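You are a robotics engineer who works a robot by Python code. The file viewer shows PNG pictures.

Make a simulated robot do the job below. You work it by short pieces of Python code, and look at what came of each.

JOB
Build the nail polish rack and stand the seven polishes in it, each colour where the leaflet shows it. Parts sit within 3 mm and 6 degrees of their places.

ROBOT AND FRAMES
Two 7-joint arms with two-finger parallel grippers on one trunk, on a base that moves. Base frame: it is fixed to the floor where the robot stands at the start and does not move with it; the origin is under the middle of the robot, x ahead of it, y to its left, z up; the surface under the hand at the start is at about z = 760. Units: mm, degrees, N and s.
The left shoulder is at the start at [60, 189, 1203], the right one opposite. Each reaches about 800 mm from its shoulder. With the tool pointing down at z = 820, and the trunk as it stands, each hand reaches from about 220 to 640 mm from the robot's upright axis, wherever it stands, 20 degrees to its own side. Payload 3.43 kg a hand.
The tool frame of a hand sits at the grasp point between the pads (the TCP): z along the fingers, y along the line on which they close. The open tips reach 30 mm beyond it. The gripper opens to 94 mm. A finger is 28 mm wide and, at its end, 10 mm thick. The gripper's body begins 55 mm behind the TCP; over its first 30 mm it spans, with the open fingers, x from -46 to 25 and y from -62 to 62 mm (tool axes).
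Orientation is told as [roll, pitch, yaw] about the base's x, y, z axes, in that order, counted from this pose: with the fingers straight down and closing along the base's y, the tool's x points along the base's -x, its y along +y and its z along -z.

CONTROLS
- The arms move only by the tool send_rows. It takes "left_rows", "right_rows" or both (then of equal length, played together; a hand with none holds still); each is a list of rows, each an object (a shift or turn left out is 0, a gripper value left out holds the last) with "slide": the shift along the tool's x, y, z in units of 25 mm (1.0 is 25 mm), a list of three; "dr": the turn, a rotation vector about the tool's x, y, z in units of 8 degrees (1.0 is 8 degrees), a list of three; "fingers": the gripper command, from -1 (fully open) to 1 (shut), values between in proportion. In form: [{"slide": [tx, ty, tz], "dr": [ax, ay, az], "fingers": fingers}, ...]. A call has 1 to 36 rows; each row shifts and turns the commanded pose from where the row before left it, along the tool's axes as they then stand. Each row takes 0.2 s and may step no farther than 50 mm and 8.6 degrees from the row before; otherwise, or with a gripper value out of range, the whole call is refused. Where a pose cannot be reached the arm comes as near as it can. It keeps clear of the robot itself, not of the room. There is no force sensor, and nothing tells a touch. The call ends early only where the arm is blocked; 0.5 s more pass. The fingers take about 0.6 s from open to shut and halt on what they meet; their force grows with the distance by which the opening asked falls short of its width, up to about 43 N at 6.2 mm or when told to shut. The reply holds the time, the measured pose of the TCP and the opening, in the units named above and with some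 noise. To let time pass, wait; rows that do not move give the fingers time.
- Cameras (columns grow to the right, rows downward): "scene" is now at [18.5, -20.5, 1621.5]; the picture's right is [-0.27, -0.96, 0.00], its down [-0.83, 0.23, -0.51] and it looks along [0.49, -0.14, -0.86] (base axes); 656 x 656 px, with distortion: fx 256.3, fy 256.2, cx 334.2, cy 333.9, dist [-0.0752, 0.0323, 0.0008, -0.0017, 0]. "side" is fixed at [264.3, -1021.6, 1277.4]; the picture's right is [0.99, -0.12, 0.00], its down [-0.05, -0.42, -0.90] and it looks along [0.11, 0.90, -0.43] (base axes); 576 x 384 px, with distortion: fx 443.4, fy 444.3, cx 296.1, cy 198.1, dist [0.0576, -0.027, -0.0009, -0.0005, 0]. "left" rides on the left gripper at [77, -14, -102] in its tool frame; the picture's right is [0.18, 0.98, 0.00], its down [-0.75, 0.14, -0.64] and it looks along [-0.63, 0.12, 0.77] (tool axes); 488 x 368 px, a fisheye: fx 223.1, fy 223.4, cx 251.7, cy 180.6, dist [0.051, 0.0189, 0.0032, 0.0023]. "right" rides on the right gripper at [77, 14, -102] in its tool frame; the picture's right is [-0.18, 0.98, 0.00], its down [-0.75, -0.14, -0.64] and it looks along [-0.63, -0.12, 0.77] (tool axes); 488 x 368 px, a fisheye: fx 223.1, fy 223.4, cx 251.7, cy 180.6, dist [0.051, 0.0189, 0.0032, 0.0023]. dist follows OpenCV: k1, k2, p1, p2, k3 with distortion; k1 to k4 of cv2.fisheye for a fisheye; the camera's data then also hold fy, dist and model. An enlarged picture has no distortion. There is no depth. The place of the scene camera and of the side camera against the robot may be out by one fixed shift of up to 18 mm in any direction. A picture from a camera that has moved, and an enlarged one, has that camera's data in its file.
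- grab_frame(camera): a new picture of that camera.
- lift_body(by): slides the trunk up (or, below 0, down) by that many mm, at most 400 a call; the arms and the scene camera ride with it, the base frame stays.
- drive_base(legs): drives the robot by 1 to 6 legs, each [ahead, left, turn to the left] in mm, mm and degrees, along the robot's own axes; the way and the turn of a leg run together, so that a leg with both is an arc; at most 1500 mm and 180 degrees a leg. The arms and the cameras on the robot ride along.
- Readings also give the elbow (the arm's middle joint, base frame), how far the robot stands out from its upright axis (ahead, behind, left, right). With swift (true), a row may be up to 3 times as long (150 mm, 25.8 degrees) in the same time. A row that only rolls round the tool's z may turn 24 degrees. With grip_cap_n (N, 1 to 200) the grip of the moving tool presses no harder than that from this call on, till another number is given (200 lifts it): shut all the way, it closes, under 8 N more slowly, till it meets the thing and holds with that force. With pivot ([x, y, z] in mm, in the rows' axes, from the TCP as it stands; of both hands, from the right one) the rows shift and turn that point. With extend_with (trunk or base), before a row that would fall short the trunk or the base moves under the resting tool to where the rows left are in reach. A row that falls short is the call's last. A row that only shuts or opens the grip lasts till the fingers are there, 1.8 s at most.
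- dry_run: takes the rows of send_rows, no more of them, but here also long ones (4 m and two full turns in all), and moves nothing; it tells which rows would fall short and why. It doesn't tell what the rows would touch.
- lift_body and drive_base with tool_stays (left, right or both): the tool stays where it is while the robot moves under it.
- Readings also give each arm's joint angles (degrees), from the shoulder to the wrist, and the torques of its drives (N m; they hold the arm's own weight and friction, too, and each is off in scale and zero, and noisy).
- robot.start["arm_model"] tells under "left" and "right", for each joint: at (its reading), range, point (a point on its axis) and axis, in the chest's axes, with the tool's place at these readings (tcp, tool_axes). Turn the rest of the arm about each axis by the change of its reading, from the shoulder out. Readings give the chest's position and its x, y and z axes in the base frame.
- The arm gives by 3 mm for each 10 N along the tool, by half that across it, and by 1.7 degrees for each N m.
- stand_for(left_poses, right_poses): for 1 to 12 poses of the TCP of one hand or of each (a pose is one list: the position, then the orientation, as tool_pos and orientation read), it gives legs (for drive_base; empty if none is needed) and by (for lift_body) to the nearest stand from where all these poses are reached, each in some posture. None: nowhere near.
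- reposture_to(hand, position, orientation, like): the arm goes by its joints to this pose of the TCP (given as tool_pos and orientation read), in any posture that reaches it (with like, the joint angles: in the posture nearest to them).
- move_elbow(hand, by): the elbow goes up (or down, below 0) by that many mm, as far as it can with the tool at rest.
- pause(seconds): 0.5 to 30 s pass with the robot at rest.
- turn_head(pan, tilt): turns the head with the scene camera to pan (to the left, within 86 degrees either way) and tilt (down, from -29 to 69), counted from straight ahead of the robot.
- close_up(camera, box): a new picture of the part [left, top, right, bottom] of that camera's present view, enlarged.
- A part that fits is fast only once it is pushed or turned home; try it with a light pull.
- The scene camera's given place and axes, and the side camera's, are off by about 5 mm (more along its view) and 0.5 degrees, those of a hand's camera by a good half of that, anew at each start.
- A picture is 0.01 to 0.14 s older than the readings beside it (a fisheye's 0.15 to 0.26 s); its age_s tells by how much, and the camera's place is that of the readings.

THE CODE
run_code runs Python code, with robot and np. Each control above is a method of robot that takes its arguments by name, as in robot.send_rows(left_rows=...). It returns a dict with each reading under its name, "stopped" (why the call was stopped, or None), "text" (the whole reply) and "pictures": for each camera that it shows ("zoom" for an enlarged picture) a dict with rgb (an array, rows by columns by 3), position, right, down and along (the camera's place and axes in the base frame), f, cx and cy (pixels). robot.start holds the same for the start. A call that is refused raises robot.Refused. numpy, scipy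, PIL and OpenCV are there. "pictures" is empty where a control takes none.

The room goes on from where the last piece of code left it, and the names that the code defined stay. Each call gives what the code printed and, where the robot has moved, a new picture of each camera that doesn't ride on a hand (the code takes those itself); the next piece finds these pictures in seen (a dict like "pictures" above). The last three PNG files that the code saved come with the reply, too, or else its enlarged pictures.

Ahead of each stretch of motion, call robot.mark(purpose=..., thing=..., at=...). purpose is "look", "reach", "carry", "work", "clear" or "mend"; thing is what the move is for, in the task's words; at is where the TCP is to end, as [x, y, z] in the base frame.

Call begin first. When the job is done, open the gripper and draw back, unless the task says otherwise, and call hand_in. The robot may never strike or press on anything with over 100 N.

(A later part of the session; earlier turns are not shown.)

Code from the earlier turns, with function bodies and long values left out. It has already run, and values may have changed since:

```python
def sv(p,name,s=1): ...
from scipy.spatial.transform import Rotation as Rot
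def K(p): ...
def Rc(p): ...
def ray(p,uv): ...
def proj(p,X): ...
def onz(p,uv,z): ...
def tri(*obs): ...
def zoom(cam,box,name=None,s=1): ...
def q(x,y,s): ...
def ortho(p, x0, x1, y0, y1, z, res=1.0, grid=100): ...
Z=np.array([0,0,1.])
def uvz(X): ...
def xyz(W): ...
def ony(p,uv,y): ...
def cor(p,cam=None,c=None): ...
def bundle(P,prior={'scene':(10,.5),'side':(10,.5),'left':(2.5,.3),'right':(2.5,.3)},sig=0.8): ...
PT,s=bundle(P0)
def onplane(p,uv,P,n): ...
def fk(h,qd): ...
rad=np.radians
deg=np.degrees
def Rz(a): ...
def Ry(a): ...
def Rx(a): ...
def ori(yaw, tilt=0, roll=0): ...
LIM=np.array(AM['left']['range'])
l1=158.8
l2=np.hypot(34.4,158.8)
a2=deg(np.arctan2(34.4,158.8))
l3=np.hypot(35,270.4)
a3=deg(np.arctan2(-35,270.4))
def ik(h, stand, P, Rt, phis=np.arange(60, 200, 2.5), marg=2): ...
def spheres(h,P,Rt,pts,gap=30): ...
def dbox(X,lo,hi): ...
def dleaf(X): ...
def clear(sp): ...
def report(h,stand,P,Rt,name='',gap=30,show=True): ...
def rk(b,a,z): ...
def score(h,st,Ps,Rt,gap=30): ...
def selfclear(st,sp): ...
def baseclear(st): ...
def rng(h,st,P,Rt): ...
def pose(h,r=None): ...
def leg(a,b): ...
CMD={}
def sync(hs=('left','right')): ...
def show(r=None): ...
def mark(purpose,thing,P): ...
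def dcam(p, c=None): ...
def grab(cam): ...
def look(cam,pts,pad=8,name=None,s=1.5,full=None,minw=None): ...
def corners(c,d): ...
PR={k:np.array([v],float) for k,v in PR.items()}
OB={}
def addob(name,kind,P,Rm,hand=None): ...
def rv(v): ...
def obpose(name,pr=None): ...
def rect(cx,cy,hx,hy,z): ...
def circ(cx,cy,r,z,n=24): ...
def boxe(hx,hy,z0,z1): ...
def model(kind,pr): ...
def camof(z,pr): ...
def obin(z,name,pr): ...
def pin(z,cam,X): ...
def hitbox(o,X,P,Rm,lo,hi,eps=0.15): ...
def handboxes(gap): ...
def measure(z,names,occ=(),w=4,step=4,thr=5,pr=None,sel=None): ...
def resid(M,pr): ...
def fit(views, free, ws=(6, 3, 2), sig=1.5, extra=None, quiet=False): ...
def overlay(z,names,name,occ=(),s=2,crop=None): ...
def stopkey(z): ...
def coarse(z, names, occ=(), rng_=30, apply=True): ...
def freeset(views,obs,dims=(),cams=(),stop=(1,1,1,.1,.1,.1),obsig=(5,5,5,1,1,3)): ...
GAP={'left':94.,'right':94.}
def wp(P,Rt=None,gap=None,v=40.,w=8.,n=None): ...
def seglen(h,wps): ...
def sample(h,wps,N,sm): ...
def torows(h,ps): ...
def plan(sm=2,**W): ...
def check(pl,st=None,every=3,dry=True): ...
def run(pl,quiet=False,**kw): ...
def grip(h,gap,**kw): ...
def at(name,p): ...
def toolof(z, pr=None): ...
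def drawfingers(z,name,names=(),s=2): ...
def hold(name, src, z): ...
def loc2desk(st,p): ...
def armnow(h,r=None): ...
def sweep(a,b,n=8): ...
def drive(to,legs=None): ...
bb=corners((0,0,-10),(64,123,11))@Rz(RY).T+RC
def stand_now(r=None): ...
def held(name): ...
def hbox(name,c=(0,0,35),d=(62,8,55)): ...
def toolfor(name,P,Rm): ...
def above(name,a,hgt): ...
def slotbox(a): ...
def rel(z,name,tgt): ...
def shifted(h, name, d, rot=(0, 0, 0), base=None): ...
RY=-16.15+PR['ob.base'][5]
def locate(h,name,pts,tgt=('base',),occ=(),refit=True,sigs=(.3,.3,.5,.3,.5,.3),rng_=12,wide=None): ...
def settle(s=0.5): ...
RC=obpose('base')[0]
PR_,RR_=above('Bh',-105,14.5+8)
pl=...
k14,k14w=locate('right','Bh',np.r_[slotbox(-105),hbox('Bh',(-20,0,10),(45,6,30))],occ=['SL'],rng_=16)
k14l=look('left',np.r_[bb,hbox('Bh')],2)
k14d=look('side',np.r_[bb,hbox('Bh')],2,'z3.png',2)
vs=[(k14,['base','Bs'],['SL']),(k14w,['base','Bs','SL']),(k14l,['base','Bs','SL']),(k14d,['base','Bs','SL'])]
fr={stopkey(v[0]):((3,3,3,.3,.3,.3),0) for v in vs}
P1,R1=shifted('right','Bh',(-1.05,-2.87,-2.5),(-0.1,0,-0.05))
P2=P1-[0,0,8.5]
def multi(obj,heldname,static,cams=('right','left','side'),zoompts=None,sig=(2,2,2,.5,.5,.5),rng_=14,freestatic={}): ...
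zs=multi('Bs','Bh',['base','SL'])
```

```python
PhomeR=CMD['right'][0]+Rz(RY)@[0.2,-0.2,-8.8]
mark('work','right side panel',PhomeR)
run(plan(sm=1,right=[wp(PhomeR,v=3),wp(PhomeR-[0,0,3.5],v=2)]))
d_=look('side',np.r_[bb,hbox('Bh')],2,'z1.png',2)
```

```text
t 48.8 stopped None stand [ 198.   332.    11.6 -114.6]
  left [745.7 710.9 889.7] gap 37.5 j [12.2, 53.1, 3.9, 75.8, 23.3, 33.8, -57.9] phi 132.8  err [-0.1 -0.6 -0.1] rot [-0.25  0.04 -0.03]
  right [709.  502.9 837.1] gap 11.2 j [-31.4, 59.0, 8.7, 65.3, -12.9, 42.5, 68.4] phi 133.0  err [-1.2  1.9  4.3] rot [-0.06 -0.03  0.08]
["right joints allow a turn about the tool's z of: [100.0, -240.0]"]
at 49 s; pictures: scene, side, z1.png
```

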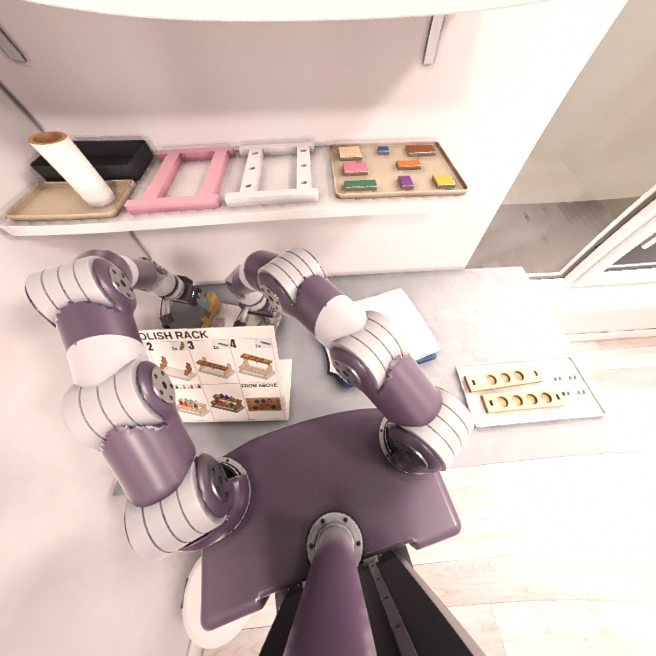

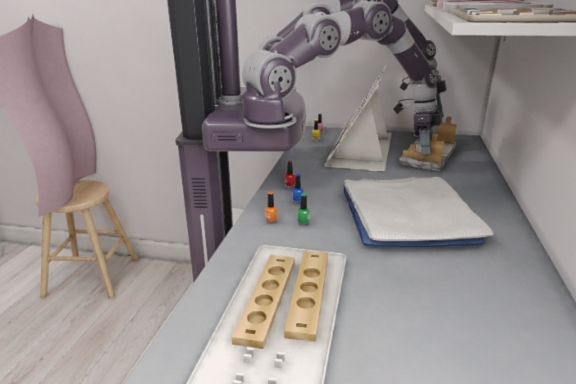

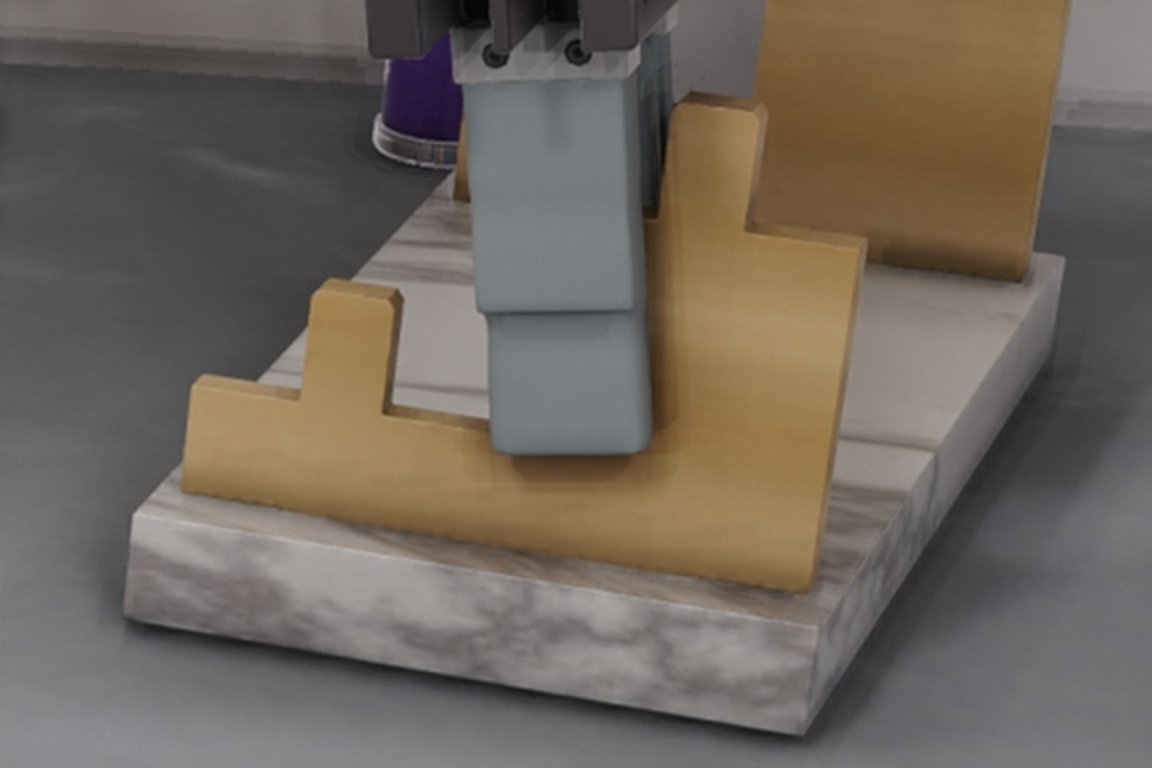

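```python
def top(h,st,P,Rt,gap=60,marg=3):
    sol=ik(h,st,np.array(P,float),Rt,marg=marg)
    if len(sol)<2: return None
    s1=ik(h,st,np.array(P,float),Rt,marg=0)
    c=clear(spheres(h,np.array(P,float),Rt,s1[-1][2],gap)); return int(c['shelf']),int(c['leaf']),int(sol[-1][0]-sol[0][0])
def task(h,st,Ps,Rt,gap=60):
    r=[top(h,st,P,Rt,gap) for P in Ps]
    if any(x is None for x in r): return None
    return tuple(int(x) for x in np.min(r,axis=0))
low=[rk(-31,0,53),rk(-31,0,80)]; upp=[rk(31,0,99),rk(31,0,126)]
for st in [(197,331,11.6,-115),(197,331,0,-115),(197,290,0,-115),(160,331,5,-115),(197,331,11.6,-170),(197,331,0,-170),(160,300,10,-170),(130,300,10,-115)]:
    print(st)
    for h in('left','right'):
        print('   ',h,'low',{t:task(h,st,low,ori(RY+90,t)) for t in (0,10,20,30)})
        print('   ',h,'up ',{t:task(h,st,upp,ori(RY+90,t)) for t in (15,25,35,45)})
```

```text
(197, 331, 11.6, -115)
    left low {0: (28, 70, 7), 10: (33, 67, 15), 20: (41, 63, 17), 30: (46, 59, 20)}
    left up  {15: None, 25: None, 35: None, 45: None}
    right low {0: None, 10: None, 20: (56, 53, 12), 30: (59, 51, 17)}
    right up  {15: None, 25: (17, 88, 5), 35: (15, 100, 17), 45: (21, 88, 17)}
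(197, 331, 0, -115)
    left low {0: (17, 70, 12), 10: (18, 67, 22), 20: (25, 63, 25), 30: (31, 60, 25)}
    left up  {15: (-20, 133, 7), 25: (-9, 124, 7), 35: (-1, 115, 10), 45: None}
    right low {0: None, 10: None, 20: None, 30: (81, 34, 12)}
    right up  {15: None, 25: None, 35: (49, 64, 7), 45: (52, 69, 12)}
(197, 290, 0, -115)
    left low {0: (16, 70, 12), 10: (22, 67, 20), 20: (24, 63, 27), 30: (34, 60, 25)}
    left up  {15: (-20, 133, 7), 25: (-10, 124, 10), 35: (-1, 115, 12), 45: (11, 99, 7)}
    right low {0: None, 10: None, 20: None, 30: (102, 5, 7)}
    right up  {15: None, 25: None, 35: None, 45: (72, 57, 7)}
(160, 331, 5, -115)
    left low {0: (37, 70, 2), 10: (38, 67, 12), 20: (46, 63, 15), 30: (58, 52, 15)}
    left up  {15: None, 25: None, 35: None, 45: None}
    right low {0: None, 10: None, 20: None, 30: (92, 23, 10)}
    right up  {15: None, 25: None, 35: None, 45: (64, 57, 10)}
(197, 331, 11.6, -170)
    left low {0: None, 10: (48, 67, 7), 20: (51, 61, 12), 30: (63, 48, 12)}
    left up  {15: None, 25: None, 35: None, 45: None}
    right low {0: None, 10: None, 20: (71, 49, 5), 30: (69, 44, 17)}
    right up  {15: None, 25: None, 35: (32, 84, 15), 45: (39, 79, 17)}
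(197, 331, 0, -170)
    left low {0: (27, 70, 7), 10: (32, 67, 15), 20: (41, 63, 17), 30: (52, 59, 17)}
    left up  {15: None, 25: None, 35: (14, 101, 2), 45: None}
    right low {0: None, 10: None, 20: None, 30: (91, 25, 12)}
    right up  {15: None, 25: None, 35: (59, 51, 2), 45: (63, 60, 12)}
(160, 300, 10, -170)
    left low {0: None, 10: (56, 58, 2), 20: (66, 49, 5), 30: (73, 40, 10)}
    left up  {15: None, 25: None, 35: None, 45: None}
    right low {0: None, 10: None, 20: None, 30: (99, 14, 7)}
    right up  {15: None, 25: None, 35: None, 45: (74, 53, 10)}
(130, 300, 10, -115)
    left low {0: None, 10: None, 20: (66, 49, 5), 30: (73, 36, 10)}
    left up  {15: None, 25: None, 35: None, 45: None}
    right low {0: None, 10: None, 20: None, 30: None}
    right up  {15: None, 25: None, 35: None, 45: None}
at 49 s; pictures: none, as the robot has not moved
```

```python
def grasp_shelf(name,tilt,off,depth=13.9):
    P,Rm=obpose(name); yaw=deg(np.arctan2(Rm[1,0],Rm[0,0]))
    low=30*np.cos(rad(tilt))+14*np.sin(rad(tilt))
    return P+Rz(yaw)@np.array([0,off,low-depth]),ori(yaw+90,tilt)
G4=grasp_shelf('S4',20,-6); G3=grasp_shelf('S3',35,-9); print(G4[0],G3[0])
for st in [(20,-300,0,-115),(80,-200,-15,-115),(60,-230,-10,-115),(90,-190,0,-115),(50,-220,0,-115)]:
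    print(st,baseclear(st)['legR'])
    print('   L',rng('left',st,*G4),rng('left',st,G4[0]+[0,0,90],G4[1])); print('   R',rng('right',st,*G3),rng('right',st,G3[0]+[0,0,90],G3[1]))
saved=dict(CMD); g=dict(GAP); CMD['right']=(PhomeR,CMD['right'][1]); GAP['right']=38
pl=plan(right=[wp(PhomeR+Rz(RY)@[-8,0,30],v=18),wp(rk(-10,-105,108),v=18),wp((684,400,893),v=35),wp((660,250,895),ori(RY+45,20)),wp((660,70,900),ori(RY+95,35),gap=63)],
        left=[wp(CMD['left'][0],n=2),wp(rk(-2,30,120),v=25),wp(rk(12,-70,130),v=25),wp(rk(16,-140,130),v=25),wp((675,375,900),ori(RY+35,20),v=25),wp((625,300,890),ori(RY+90,20),gap=63)])
check(pl,every=2,dry=False); CMD.update(saved); GAP.update(g)
```

```text
[ 394.27 -264.26  798.47] [ 466.41 -236.16  797.88]
(20, -300, 0, -115) 23
   L (145.0, 165.0, [-35, 29, 51, 75, -26, 40, 148], 145) (145.0, 152.5, [-35, 27, 26, 97, -23, 44, 145], 152)
   R (135.0, 160.0, [-19, 33, 62, 53, 61, 39, -125], 140) (130.0, 150.0, [-19, 19, 58, 63, 54, 43, -116], 141)
(80, -200, -15, -115) 22
   L (147.5, 167.5, [-40, 25, 54, 78, -17, 41, 161], 101) (147.5, 155.0, [-40, 24, 29, 100, -16, 45, 159], 98)
   R (142.5, 165.0, [-22, 31, 58, 67, 61, 41, -140], 141) (140.0, 155.0, [-22, 19, 50, 79, 54, 45, -131], 147)
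(60, -230, -10, -115) 18
   L (147.5, 167.5, [-39, 27, 52, 79, -20, 40, 157], 115) (147.5, 155.0, [-39, 26, 25, 101, -19, 44, 155], 112)
   R (140.0, 165.0, [-21, 30, 61, 62, 61, 41, -135], 138) (135.0, 155.0, [-21, 18, 54, 73, 54, 45, -126], 143)
(90, -190, 0, -115) 59
   L (147.5, 157.5, [-54, 37, 42, 74, -16, 45, 158], 83) (147.5, 147.5, [-54, 36, 15, 96, -15, 50, 156], 82)
   R (155.0, 172.5, [-5, 22, 63, 81, 71, 37, -155], 132) (142.5, 165.0, [-5, 7, 56, 91, 60, 42, -141], 137)
(50, -220, 0, -115) 29
   L (147.5, 157.5, [-47, 38, 40, 75, -20, 44, 153], 123) (147.5, 147.5, [-47, 38, 12, 98, -18, 49, 151], 122)
   R (147.5, 170.0, [-9, 30, 54, 76, 68, 38, -146], 149) (137.5, 160.0, [-9, 15, 52, 83, 57, 43, -133], 147)
rows 26
0  | l [746 711 890] phi 112-132 j1,5,7 [ 12  19 -52] sh [65, 53, 38] lf 48 wl 88 dk 97 self 168 | r [709 501 840] phi 122-132 j1,5,7 [-31 -12  67] sh [76, 66, 55] lf 34 wl 162 dk 47 self 182 | arms 91
2  | l [745 706 891] phi 112-132 j1,5,7 [ 12  18 -51] sh [65, 53, 38] lf 48 wl 93 dk 97 self 165 | r [703 503 863] phi 122-132 j1,5,7 [-32 -12  67] sh [63, 54, 46] lf 32 wl 168 dk 70 self 184 | arms 83
4  | l [740 666 897] phi 112-135 j1,5,7 [  7  18 -47] sh [61, 48, 36] lf 45 wl 133 dk 104 self 160 | r [693 502 886] phi 122-130 j1,5,7 [-33 -12  68] sh [54, 47, 44] lf 25 wl 179 dk 92 self 184 | arms 47
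6  | l [734 618 904] phi 112-137 j1,5,7 [  2  16 -41] sh [54, 49, 34] lf 41 wl 150 dk 110 self 146 | r [688 459 891] phi 122-137 j1,5,7 [-29 -12  65] sh [54, 46, 37] lf 21 wl 184 dk 98 self 166 | arms 43
8  | l [727 571 908] phi 112-140 j1,5,7 [ -4  14 -34] sh [50, 47, 34] lf 35 wl 157 dk 115 self 143 | r [684 406 893] phi 120-142 j1,5,7 [-24 -12  60] sh [59, 48, 37] lf 17 wl 189 dk 99 self 145 | arms 48
10  | l [719 523 912] phi 115-142 j1,5,7 [-10  12 -27] sh [49, 48, 36] lf 28 wl 165 dk 118 self 142 | r [678 363 893] phi 125-150 j1,5,7 [-20 -13  47] sh [64, 57, 43] lf 24 wl 205 dk 100 self 135 | arms 42
12  | l [708 477 912] phi 117-142 j1,5,7 [-16   7 -16] sh [52, 52, 46] lf 19 wl 177 dk 118 self 131 | r [672 323 894] phi 130-155 j1,5,7 [-14 -10  27] sh [72, 67, 53] lf 81 wl 213 dk 100 self 129 | arms 36
14  | l [695 434 908] phi 120-145 j1,5,7 [-24  -7  15] sh [62, 62, 57] lf 7 wl 199 dk 114 self 132 | r [665 282 895] phi 137-160 j1,5,7 [-6  5 -5] sh [80, 72, 60] lf 114 wl 214 dk 101 self 141 | arms 30
16  | l [681 393 902] phi 120-145 j1,5,7 [-33 -20  49] sh [72, 72, 69] lf 50 wl 206 dk 109 self 131 | r [660 241 895] phi 142-162 j1,5,7 [  3  45 -66] sh [86, 78, 65] lf 153 wl 213 dk 102 self 138 | arms 28
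18  | l [667 363 898] phi 117-142 j1,5,7 [-39 -25  72] sh [79, 79, 79] lf 56 wl 209 dk 105 self 129 | r [660 199 896] phi 142-165 j1,5,7 [  15   65 -108] sh [88, 74, 59] lf 193 wl 209 dk 103 self 142 | arms 43
20  | l [653 342 896] phi 125-142 j1,5,7 [-43 -29  95] sh [83, 83, 82] lf 69 wl 213 dk 102 self 160 | r [660 156 898] phi 137-162 j1,5,7 [  27   54 -117] sh [88, 75, 56] lf 240 wl 205 dk 104 self 127 | arms 49
22  | l [639 321 893] phi 130-137 j1,5,7 [-47 -27 112] sh [85, 85, 85] lf 76 wl 220 dk 100 self 163 | r [660 113 899] phi 137-157 j1,5,7 [  36   47 -129] sh [81, 68, 53] lf 281 wl 201 dk 106 self 133 | arms 57
24  | left NONE | r [660  76 900] phi 147-152 j1,5,7 [  42   44 -142] sh [57, 53, 49] lf 299 wl 199 dk 108 self 167
25  | left NONE | r [660  70 900] phi 150-152 j1,5,7 [  42   45 -146] sh [51, 47, 47] lf 299 wl 199 dk 108 self 182
at 49 s; pictures: none, as the robot has not moved
```

```python
saved=dict(CMD); g=dict(GAP); CMD['right']=(PhomeR,CMD['right'][1]); GAP['right']=38
def wayout():
    return plan(right=[wp(PhomeR+Rz(RY)@[-6,0,30],v=20),wp(rk(-5,-105,112),v=20),wp((702,400,892),v=38),wp((675,250,885),ori(RY+25,18)),wp((660,60,885),ori(RY+60,30),gap=63)],
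        left=[wp(CMD['left'][0],n=2),wp(rk(0,30,120),v=30),wp(rk(16,-65,130),v=30),wp(rk(26,-140,130),v=30),wp((722,380,898),v=30),wp((680,300,880),ori(RY+35,20),gap=63,v=30)])
pl=wayout(); check(pl,every=2,dry=False); CMD.update(saved); GAP.update(g)
```

```text
rows 20
0  | l [746 711 890] phi 112-132 j1,5,7 [ 12  19 -52] sh [65, 53, 38] lf 48 wl 88 dk 97 self 168 | r [709 501 841] phi 122-132 j1,5,7 [-31 -12  67] sh [76, 65, 55] lf 34 wl 162 dk 47 self 182 | arms 91
2  | l [745 704 891] phi 112-132 j1,5,7 [ 11  18 -51] sh [64, 53, 38] lf 48 wl 95 dk 98 self 165 | r [704 503 867] phi 122-130 j1,5,7 [-32 -12  67] sh [60, 51, 47] lf 33 wl 168 dk 74 self 186 | arms 82
4  | l [740 655 899] phi 112-135 j1,5,7 [  6  17 -46] sh [59, 47, 35] lf 46 wl 144 dk 105 self 158 | r [697 494 891] phi 122-130 j1,5,7 [-32 -12  67] sh [47, 41, 37] lf 29 wl 174 dk 98 self 184 | arms 44
6  | l [734 598 906] phi 112-140 j1,5,7 [ -1  15 -39] sh [52, 45, 30] lf 42 wl 150 dk 113 self 152 | r [700 439 893] phi 122-137 j1,5,7 [-26 -12  62] sh [47, 38, 27] lf 33 wl 172 dk 99 self 164 | arms 42
8  | l [727 540 911] phi 112-140 j1,5,7 [ -8  12 -29] sh [48, 45, 32] lf 36 wl 157 dk 118 self 140 | r [698 377 891] phi 120-145 j1,5,7 [-20 -12  53] sh [58, 44, 27] lf 30 wl 178 dk 98 self 138 | arms 43
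10  | l [719 482 912] phi 115-142 j1,5,7 [-15   8 -19] sh [49, 48, 36] lf 29 wl 165 dk 118 self 140 | r [687 314 888] phi 130-152 j1,5,7 [-13 -15  39] sh [70, 56, 43] lf 75 wl 202 dk 94 self 137 | arms 46
12  | l [719 424 905] phi 112-142 j1,5,7 [-23   3  -7] sh [55, 54, 39] lf 32 wl 165 dk 112 self 131 | r [676 251 885] phi 137-162 j1,5,7 [-3 -7 13] sh [84, 71, 52] lf 141 wl 211 dk 92 self 136 | arms 57
14  | l [717 373 896] phi 112-140 j1,5,7 [-30  -4  10] sh [65, 63, 49] lf 43 wl 171 dk 103 self 135 | r [670 188 885] phi 145-165 j1,5,7 [ 12  61 -79] sh [93, 80, 64] lf 201 wl 213 dk 91 self 135 | arms 72
16  | l [699 336 888] phi 115-142 j1,5,7 [-37 -17  42] sh [78, 78, 64] lf 69 wl 196 dk 95 self 142 | r [665 124 885] phi 142-167 j1,5,7 [  28   70 -113] sh [105, 89, 68] lf 262 wl 213 dk 92 self 128 | arms 96
18  | l [683 305 881] phi 115-140 j1,5,7 [-43 -23  64] sh [89, 89, 80] lf 88 wl 201 dk 88 self 140 | r [661  69 885] phi 137-165 j1,5,7 [  40   61 -125] sh [113, 95, 75] lf 299 wl 211 dk 92 self 128 | arms 121
19  | l [680 300 880] phi 115-140 j1,5,7 [-44 -23  67] sh [91, 91, 82] lf 91 wl 202 dk 87 self 141 | r [660  60 885] phi 137-162 j1,5,7 [  42   57 -123] sh [114, 99, 79] lf 299 wl 210 dk 92 self 121 | arms 125
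at 49 s; pictures: none, as the robot has not moved
```

```python
mark('clear','right side panel',(660,60,885))
pl=plan(sm=0,right=[wp(PhomeR-[0,0,0.8],n=1)]); pl['right'].append(pl['right'][-1][:2]+(38.,))
run(pl,quiet=True)
pl=plan(right=[wp(PhomeR+Rz(RY)@[-6,0,30],v=20),wp(rk(-5,-105,112),v=20),wp((702,400,892),v=38),wp((675,250,885),ori(RY+25,18)),wp((660,60,885),ori(RY+60,30),gap=63)],
        left=[wp(CMD['left'][0],n=2),wp(rk(0,30,122),v=30),wp(rk(16,-55,134),v=30),wp(rk(26,-145,134),v=30),wp((722,380,898),v=30),wp((680,300,880),ori(RY+35,20),gap=63,v=30)])
print(robot.dry_run(**{h+'_rows':torows(h,ps) for h,ps in pl.items()})['text'])
run(pl)
rackbox=corners((0,0,35),(65,125,57))@Rz(RY).T+RC
k16s=look('scene',rackbox,2,'z1.png'); k16l=look('left',rackbox,2,'z2.png',2); k16d=look('side',rackbox,2,'z3.png',2)
```

```text
["right joints allow a turn about the tool's z of: [100.0, -240.0]"]
every row is in reach
t 55.4 stopped None stand [ 198.2  329.6   11.6 -114.8]
  left [681.3 299.4 880.8] gap 62.5 j [-44.0, 48.7, 4.5, 87.3, -31.5, 30.4, 77.5] phi 140.5  err [ 1.3 -0.6  0.8] rot [-0.03  0.09  0.03]
  right [659.8  60.6 885.6] gap 63.1 j [41.6, 37.6, 2.0, 124.0, -103.0, -29.4, 33.5] phi 163.6  err [-0.2  0.6  0.6] rot [0.06 0.19 0.03]
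["left joints allow a turn about the tool's z of: [250.0, -90.0]", "right joints allow a turn about the tool's z of: [140.0, -240.0]"]
at 55 s; pictures: scene, side, z1.png, z2.png, z3.png
```

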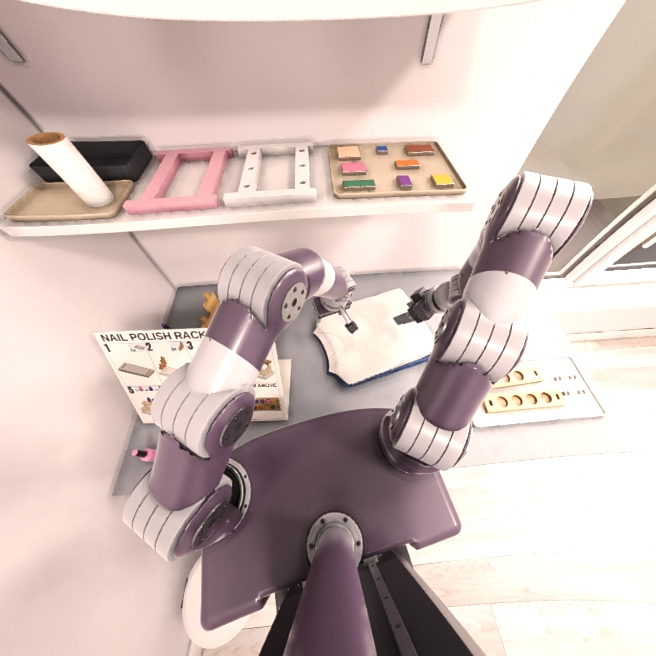

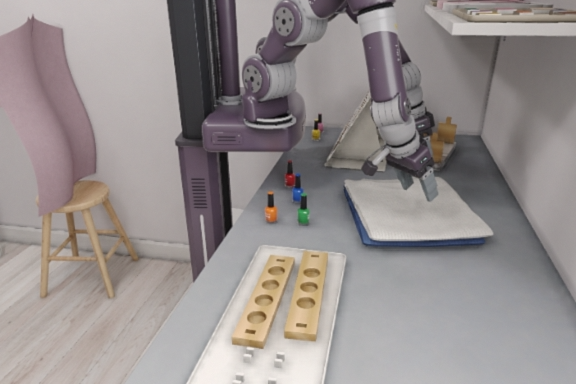

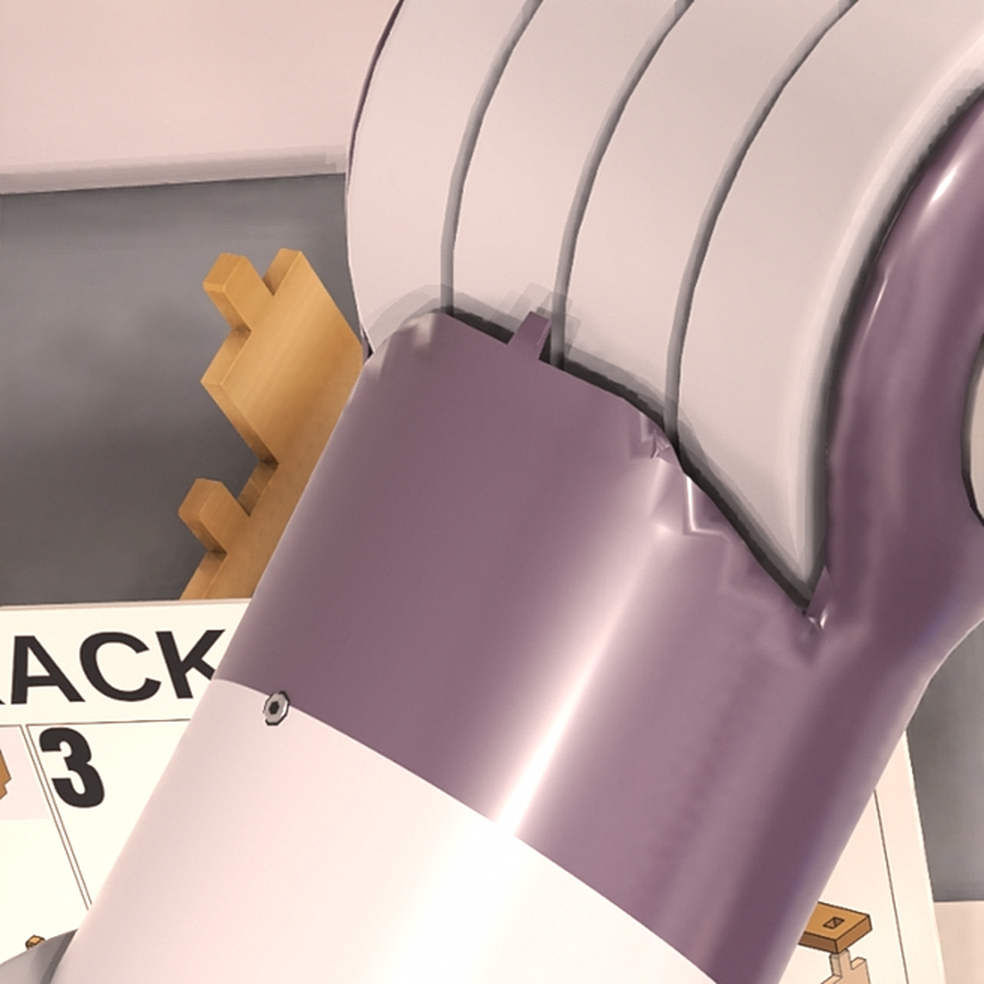

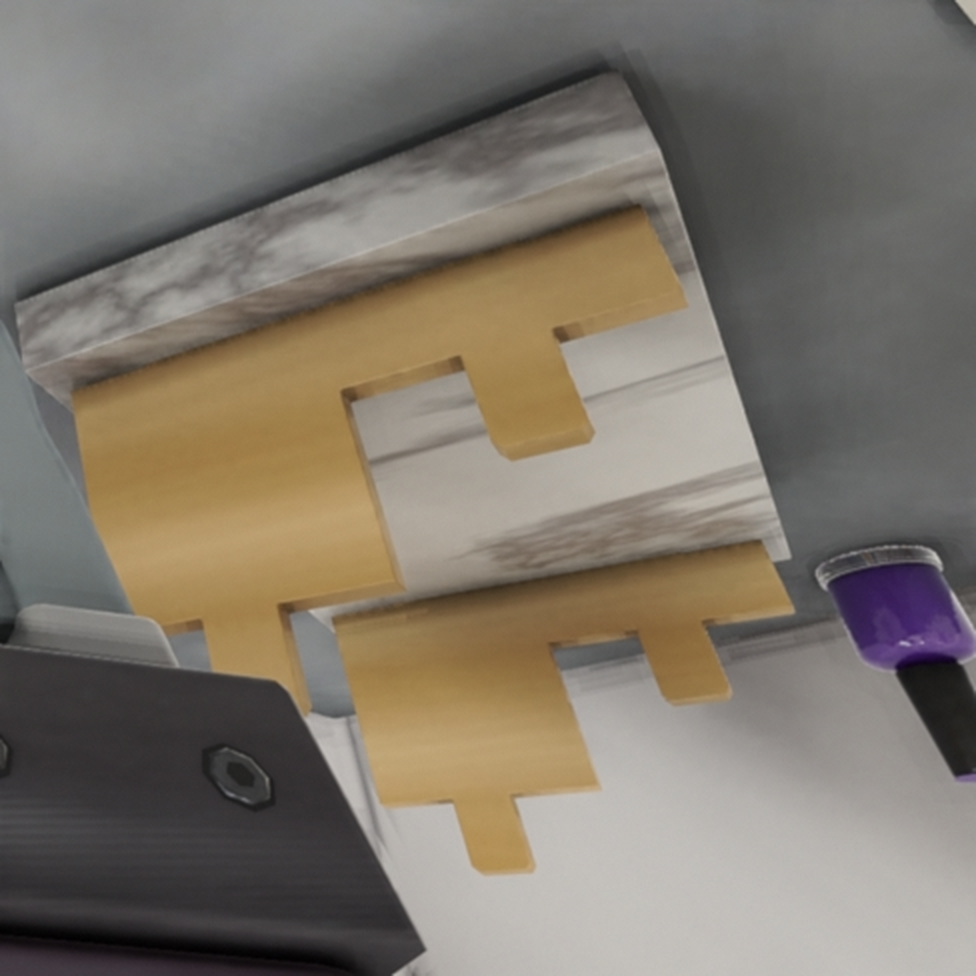

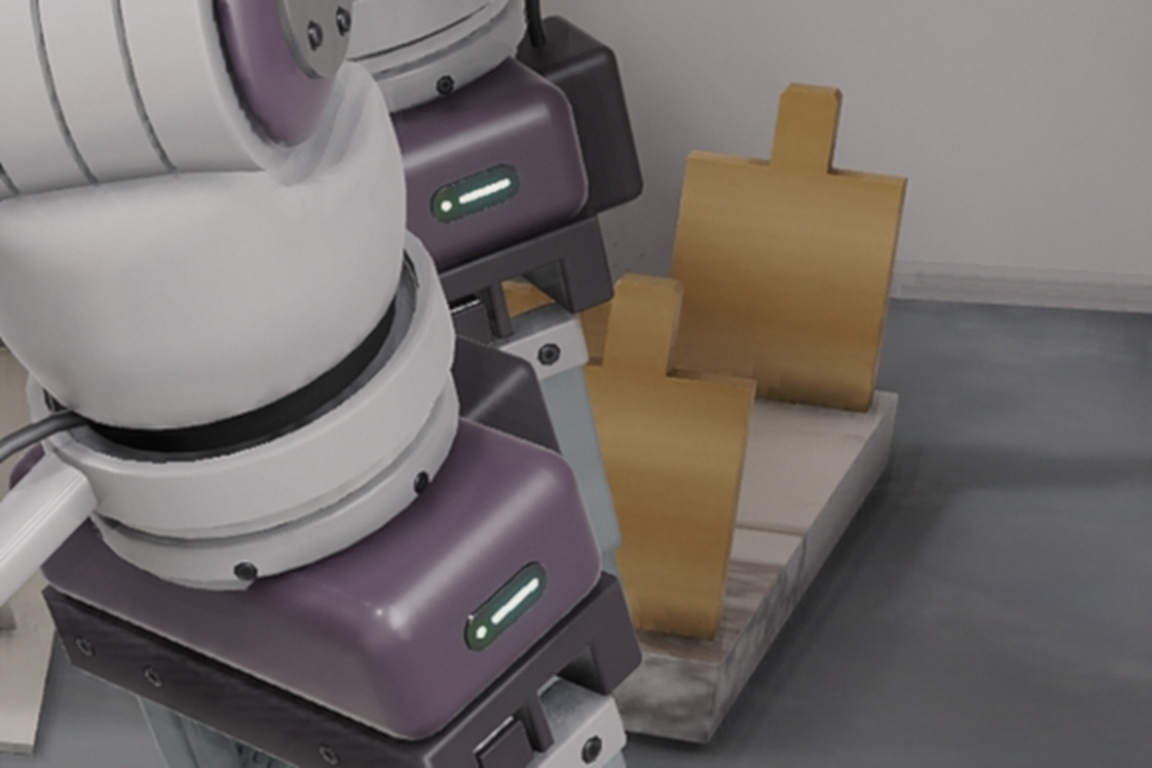

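```python
BR={'left':1,'right':-1}
def ik(h,stand,P,Rt,phis=np.arange(60,200,2.5),marg=2,br=None):
    br=BR[h] if br is None else br
    sg=1 if h=='left' else -1
    Rb=Rz(stand[2]); O=np.array([stand[0],stand[1],1203.3+stand[3]])
    S=O+Rb@np.array([60.5,189*sg,0.5]); W=np.array(P)-205*Rt[:,2]
    d=Rb.T@(W-S); az=deg(np.arctan2(d[1],d[0])); r=np.hypot(d[0],d[1]); zz=d[2]
    Ra=Rb@Rz(az); e=Ra[:,0]; out=[]
    for ph in phis:
        er=r-l3*np.sin(rad(ph+a3)); ez=zz-l3*np.cos(rad(ph+a3)); D=np.hypot(er,ez)
        cg=(D*D-l1*l1-l2*l2)/(2*l1*l2)
        if abs(cg)>1: continue
        g=np.arccos(cg); j3=deg(g)-a2
        j2=deg(np.arctan2(er,ez)-np.arctan2(l2*np.sin(g),l1+l2*np.cos(g))); j4=ph-j2-j3
        Rf=Ra@Ry(ph); M=Rf.T@Rt
        j6=deg(np.arccos(np.clip(M[2,2],-1,1))); a5=deg(np.arctan2(M[1,2],M[0,2]))
        if br<0: a5=(a5+360)%360-180; j6=-j6
        N=(Rz(a5)@Ry(j6)).T@M; a7=deg(np.arctan2(N[1,0],N[0,0]))
        qq=np.array([az*sg,j2,j3,j4,-sg*a5,j6,-sg*a7])
        if np.any(qq<LIM[:,0]+marg) or np.any(qq>LIM[:,1]-marg): continue
        p3=S+l1*(e*np.sin(rad(j2))+Z*np.cos(rad(j2))); p4=S+e*er+Z*ez
        out.append((ph,qq,np.array([S,p3,p4,W-184*Rf[:,2],W])))
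    return out
print(ik('right',stand_now(),*CMD['right'])[-1][1])
T2b=(70,50,0,-115); T2a=(60,-170,-8,-115); S2=(197,331,5,-115)
print('R',rng('right',T2b,*G3),rng('right',T2b,G3[0]+[0,0,50],G3[1])); print('L',rng('left',T2a,*G4),rng('left',T2a,G4[0]+[0,0,50],G4[1]))
for s_ in (S2,(197,331,8,-115),(197,331,2,-115)):
    print(s_,'low',task('left',s_,low,ori(RY+90,20)),'up',task('right',s_,upp,ori(RY+90,35)),rng('right',s_,upp[0],ori(RY+90,35)),rng('right',s_,upp[1],ori(RY+90,35)))
sweep(stand_now(),T2b,5)
```

```text
[  41.54   31.16   15.07  116.27 -104.77  -29.76   35.56]
R (137.5, 162.5, [32, 31, 62, 57, -146, -57, 29], 135) (132.5, 157.5, [32, 22, 62, 61, -148, -61, 32], 130)
L (147.5, 157.5, [-46, 42, 34, 77, -16, 45, 158], 124) (147.5, 152.5, [-46, 40, 20, 89, -16, 48, 157], 121)
(197, 331, 5, -115) low (31, 63, 22) up (33, 83, 12) (107.5, 120.0, [-32, 65, 21, 29, -148, -40, 123], 177) (105.0, 117.5, [-32, 62, 22, 29, -149, -43, 125], 185)
(197, 331, 8, -115) low (36, 63, 20) up (27, 89, 12) (110.0, 122.5, [-29, 60, 26, 31, -146, -38, 121], 185) (107.5, 120.0, [-29, 57, 27, 31, -148, -40, 123], 193)
(197, 331, 2, -115) low (31, 63, 22) up (44, 71, 10) (105.0, 115.0, [-34, 70, 19, 20, -150, -45, 126], 160) (102.5, 112.5, [-34, 67, 21, 20, -152, -47, 128], 168)
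[198 330  12]  l [681 299 881] {'shelf': 81, 'leaf': 106, 'wall': 200, 'desk': 88} r [660  61 886] {'shelf': 78, 'leaf': 300, 'wall': 211, 'desk': 93} 54
[177 272   9]  l [659 222 881] {'shelf': 100, 'leaf': 162, 'wall': 225, 'desk': 88} r [627 -16 886] {'shelf': 125, 'leaf': 363, 'wall': 244, 'desk': 93} 101
[154 215   7]  l [633 146 881] {'shelf': 118, 'leaf': 228, 'wall': 253, 'desk': 88} r [592 -91 886] {'shelf': 192, 'leaf': 427, 'wall': 280, 'desk': 93} 149
[128 159   5]  l [604  70 881] {'shelf': 139, 'leaf': 292, 'wall': 283, 'desk': 88} r [ 554 -164  886] {'shelf': 266, 'leaf': 492, 'wall': 319, 'desk': 93} 190
[100 104   2]  l [572  -4 881] {'shelf': 164, 'leaf': 329, 'wall': 317, 'desk': 88} r [ 512 -236  886] {'shelf': 337, 'leaf': 557, 'wall': 361, 'desk': 93} 223
[70 50  0]  l [537 -77 881] {'shelf': 207, 'leaf': 368, 'wall': 354, 'desk': 88} r [ 468 -306  886] {'shelf': 409, 'leaf': 622, 'wall': 407, 'desk': 93} 258
at 55 s; pictures: none, as the robot has not moved
```

```python
mark('reach','three-hole shelf',G3[0])
drive(T2b); sync()
sb=corners((430,-240,772),(70,135,8))
k17r=look('right',sb,2); k17l=look('left',sb,2); k17d=look('side',sb,2); k17s=look('scene',sb,2)
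overlay(k17r,['S3','S4'],'z1.png'); overlay(k17d,['S3','S4'],'z2.png')
pre=(G3[0]+[0,-8,32],G3[1])
pl=plan(right=[wp(G3[0]+[0,-25,60],G3[1]),wp(pre[0],v=15)]); check(pl,every=2)
```

```text
t 57.9 stopped None stand [  71.2   43.8    0.5 -114. ]
  left [537.4 -78.9 880.8] gap 62.5 j [-44.1, 48.8, 4.5, 87.2, -31.6, 30.4, 77.6] phi 140.5  err [-0.9 -0.8  0.8] rot [-0.03  0.2   0.05]
  right [ 473.3 -309.2  886.7] gap 63.1 j [41.6, 37.7, 2.0, 124.0, -103.0, -29.4, 33.5] phi 163.7  err [1.  0.5 1.7] rot [ 0.02  0.13 -0.1 ]
rows 12
0  | r [ 473 -308  886] phi 137-162 j1,5,7 [  41 -124   56] sh [411, 411, 407] lf 625 wl 401 dk 93 self 122 | arms 124
2  | r [ 472 -297  879] phi 137-162 j1,5,7 [  41 -130   49] sh [421, 415, 404] lf 625 wl 398 dk 86 self 129 | arms 127
4  | r [ 470 -284  872] phi 135-160 j1,5,7 [  40 -137   44] sh [417, 407, 397] lf 625 wl 394 dk 79 self 129 | arms 128
6  | r [ 468 -272  864] phi 132-157 j1,5,7 [  38 -144   38] sh [404, 396, 385] lf 625 wl 390 dk 72 self 130 | arms 130
8  | r [ 467 -259  854] phi 130-155 j1,5,7 [  35 -149   33] sh [393, 385, 372] lf 625 wl 386 dk 62 self 126 | arms 112
10  | r [ 466 -246  833] phi 132-160 j1,5,7 [  33 -147   30] sh [389, 374, 360] lf 625 wl 385 dk 41 self 135 | arms 102
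11  | r [ 466 -244  830] phi 135-160 j1,5,7 [  33 -147   30] sh [386, 374, 359] lf 625 wl 385 dk 38 self 132 | arms 101
every row is in reach
at 58 s; pictures: scene, side, z1.png, z2.png
```

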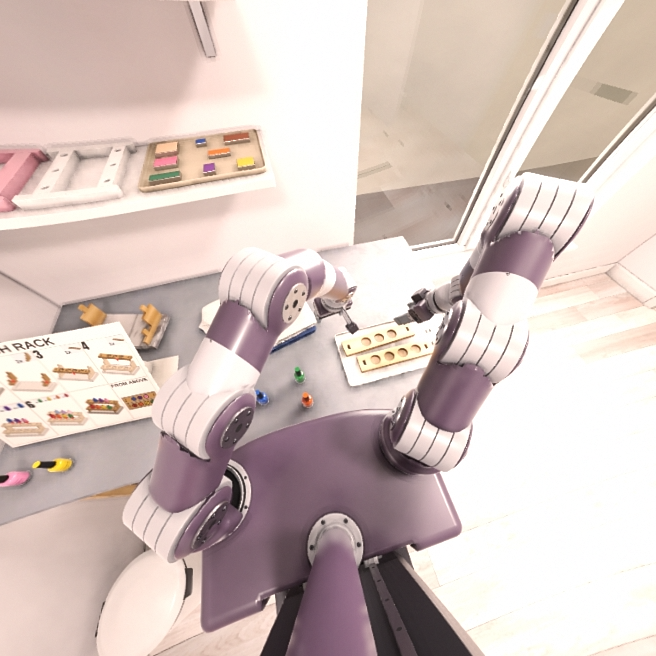

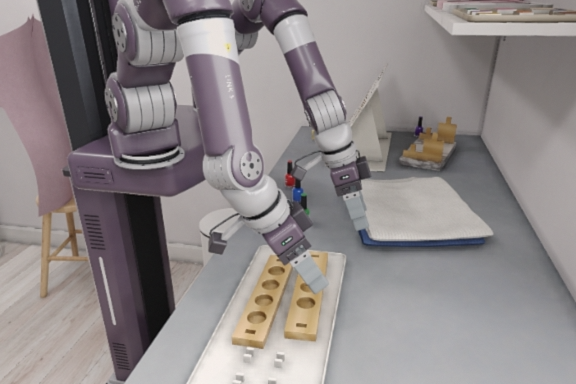

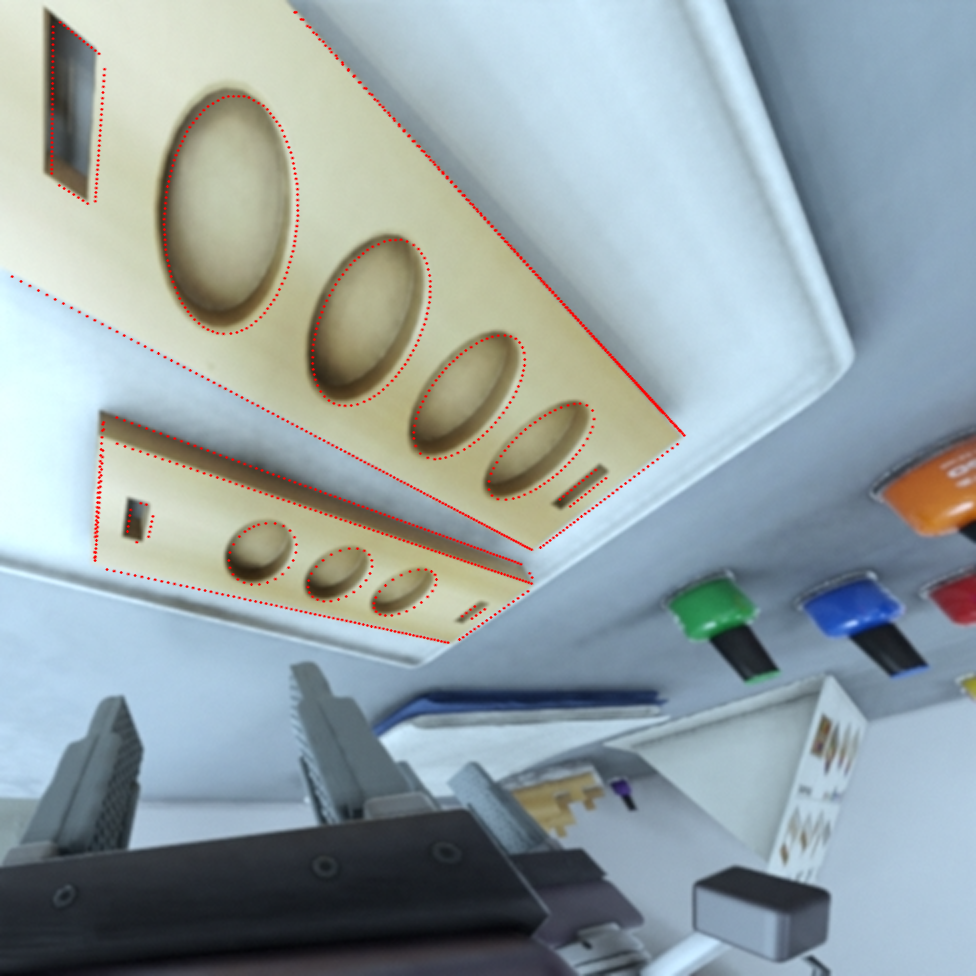

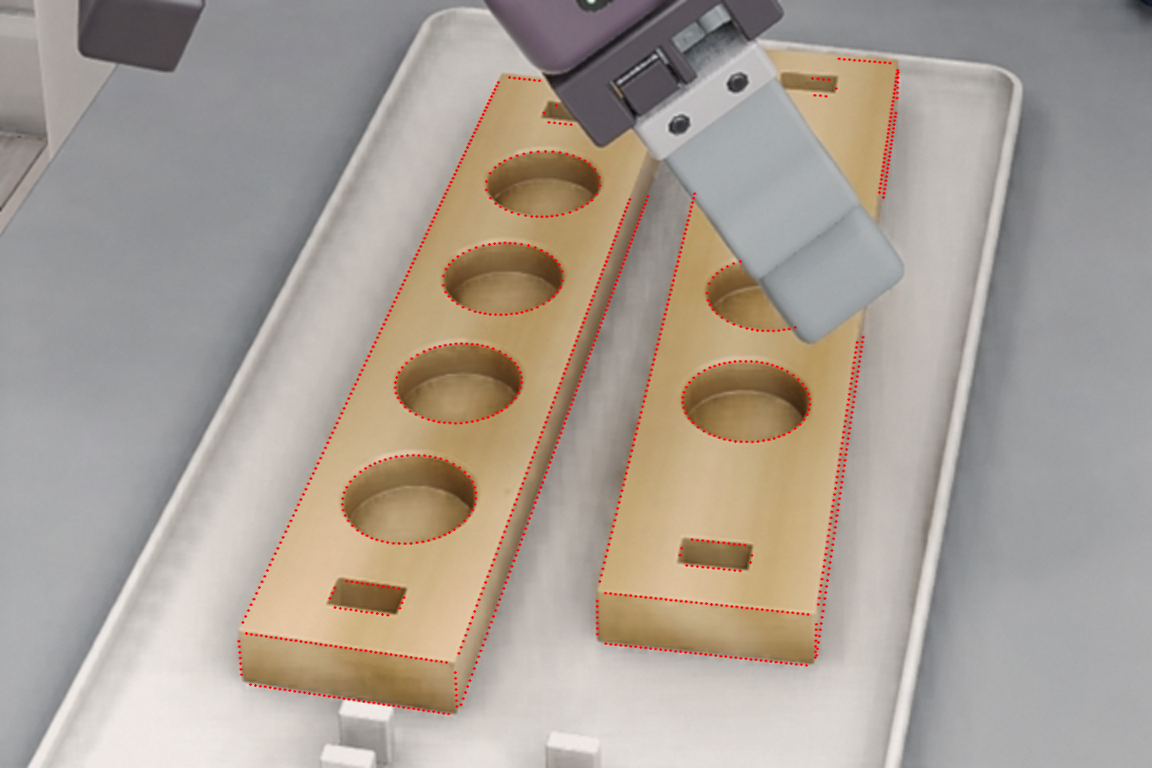

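```python
k17rack=look('scene',rackbox,2,'z3.png'); k17rackd=look('side',rackbox,2)
k17pol=look('scene',np.array([uvz(PT['yellow']),uvz(PT['pink'])]),12)
run(pl); settle()
k18r=look('right',corners((466,-230,772),(35,115,8)),4)
fit([(k18r,['S3','S4'])],{stopkey(k18r):((3,3,3,.2,.2,.2),0)},ws=(7,4,2))
print(PR[stopkey(k18r)],toolof(k18r)[0],CMD['right'][0],deg(Rot.from_matrix(toolof(k18r)[1]@CMD['right'][1].T).as_rotvec()))
drawfingers(k18r,'z1.png',['S3','S4'])
k18d=look('side',corners((466,-236,800),(60,30,40)),3,'z2.png',2)
```

```text
t 60.8 stopped None stand [  71.1   43.9    0.5 -115.2]
  left [538.  -78.2 879.4] gap 62.5 j [-44.1, 48.8, 4.5, 87.3, -31.6, 30.4, 77.6] phi 140.6  err [ 0.6  0.7 -1.4] rot [0. 0. 0.]
  right [ 465.4 -243.1  830.6] gap 63.1 j [33.3, 54.9, 0.3, 105.5, -142.1, -48.9, 20.8] phi 160.7  err [-1.   1.   0.7] rot [0.29 0.18 0.23]
["right joints allow a turn about the tool's z of: [150.0, -190.0]"]
med res [('ri', 'S3', 381, 0.18), ('ri', 'S4', 159, 0.18)]
[-3.14  1.07  1.88 -0.24  0.14  0.09] [ 462.65 -242.61  830.42] [ 466.41 -244.16  829.88] [-0.03  0.17  0.08]
at 61 s; pictures: scene, side, z3.png, z1.png, z2.png
```

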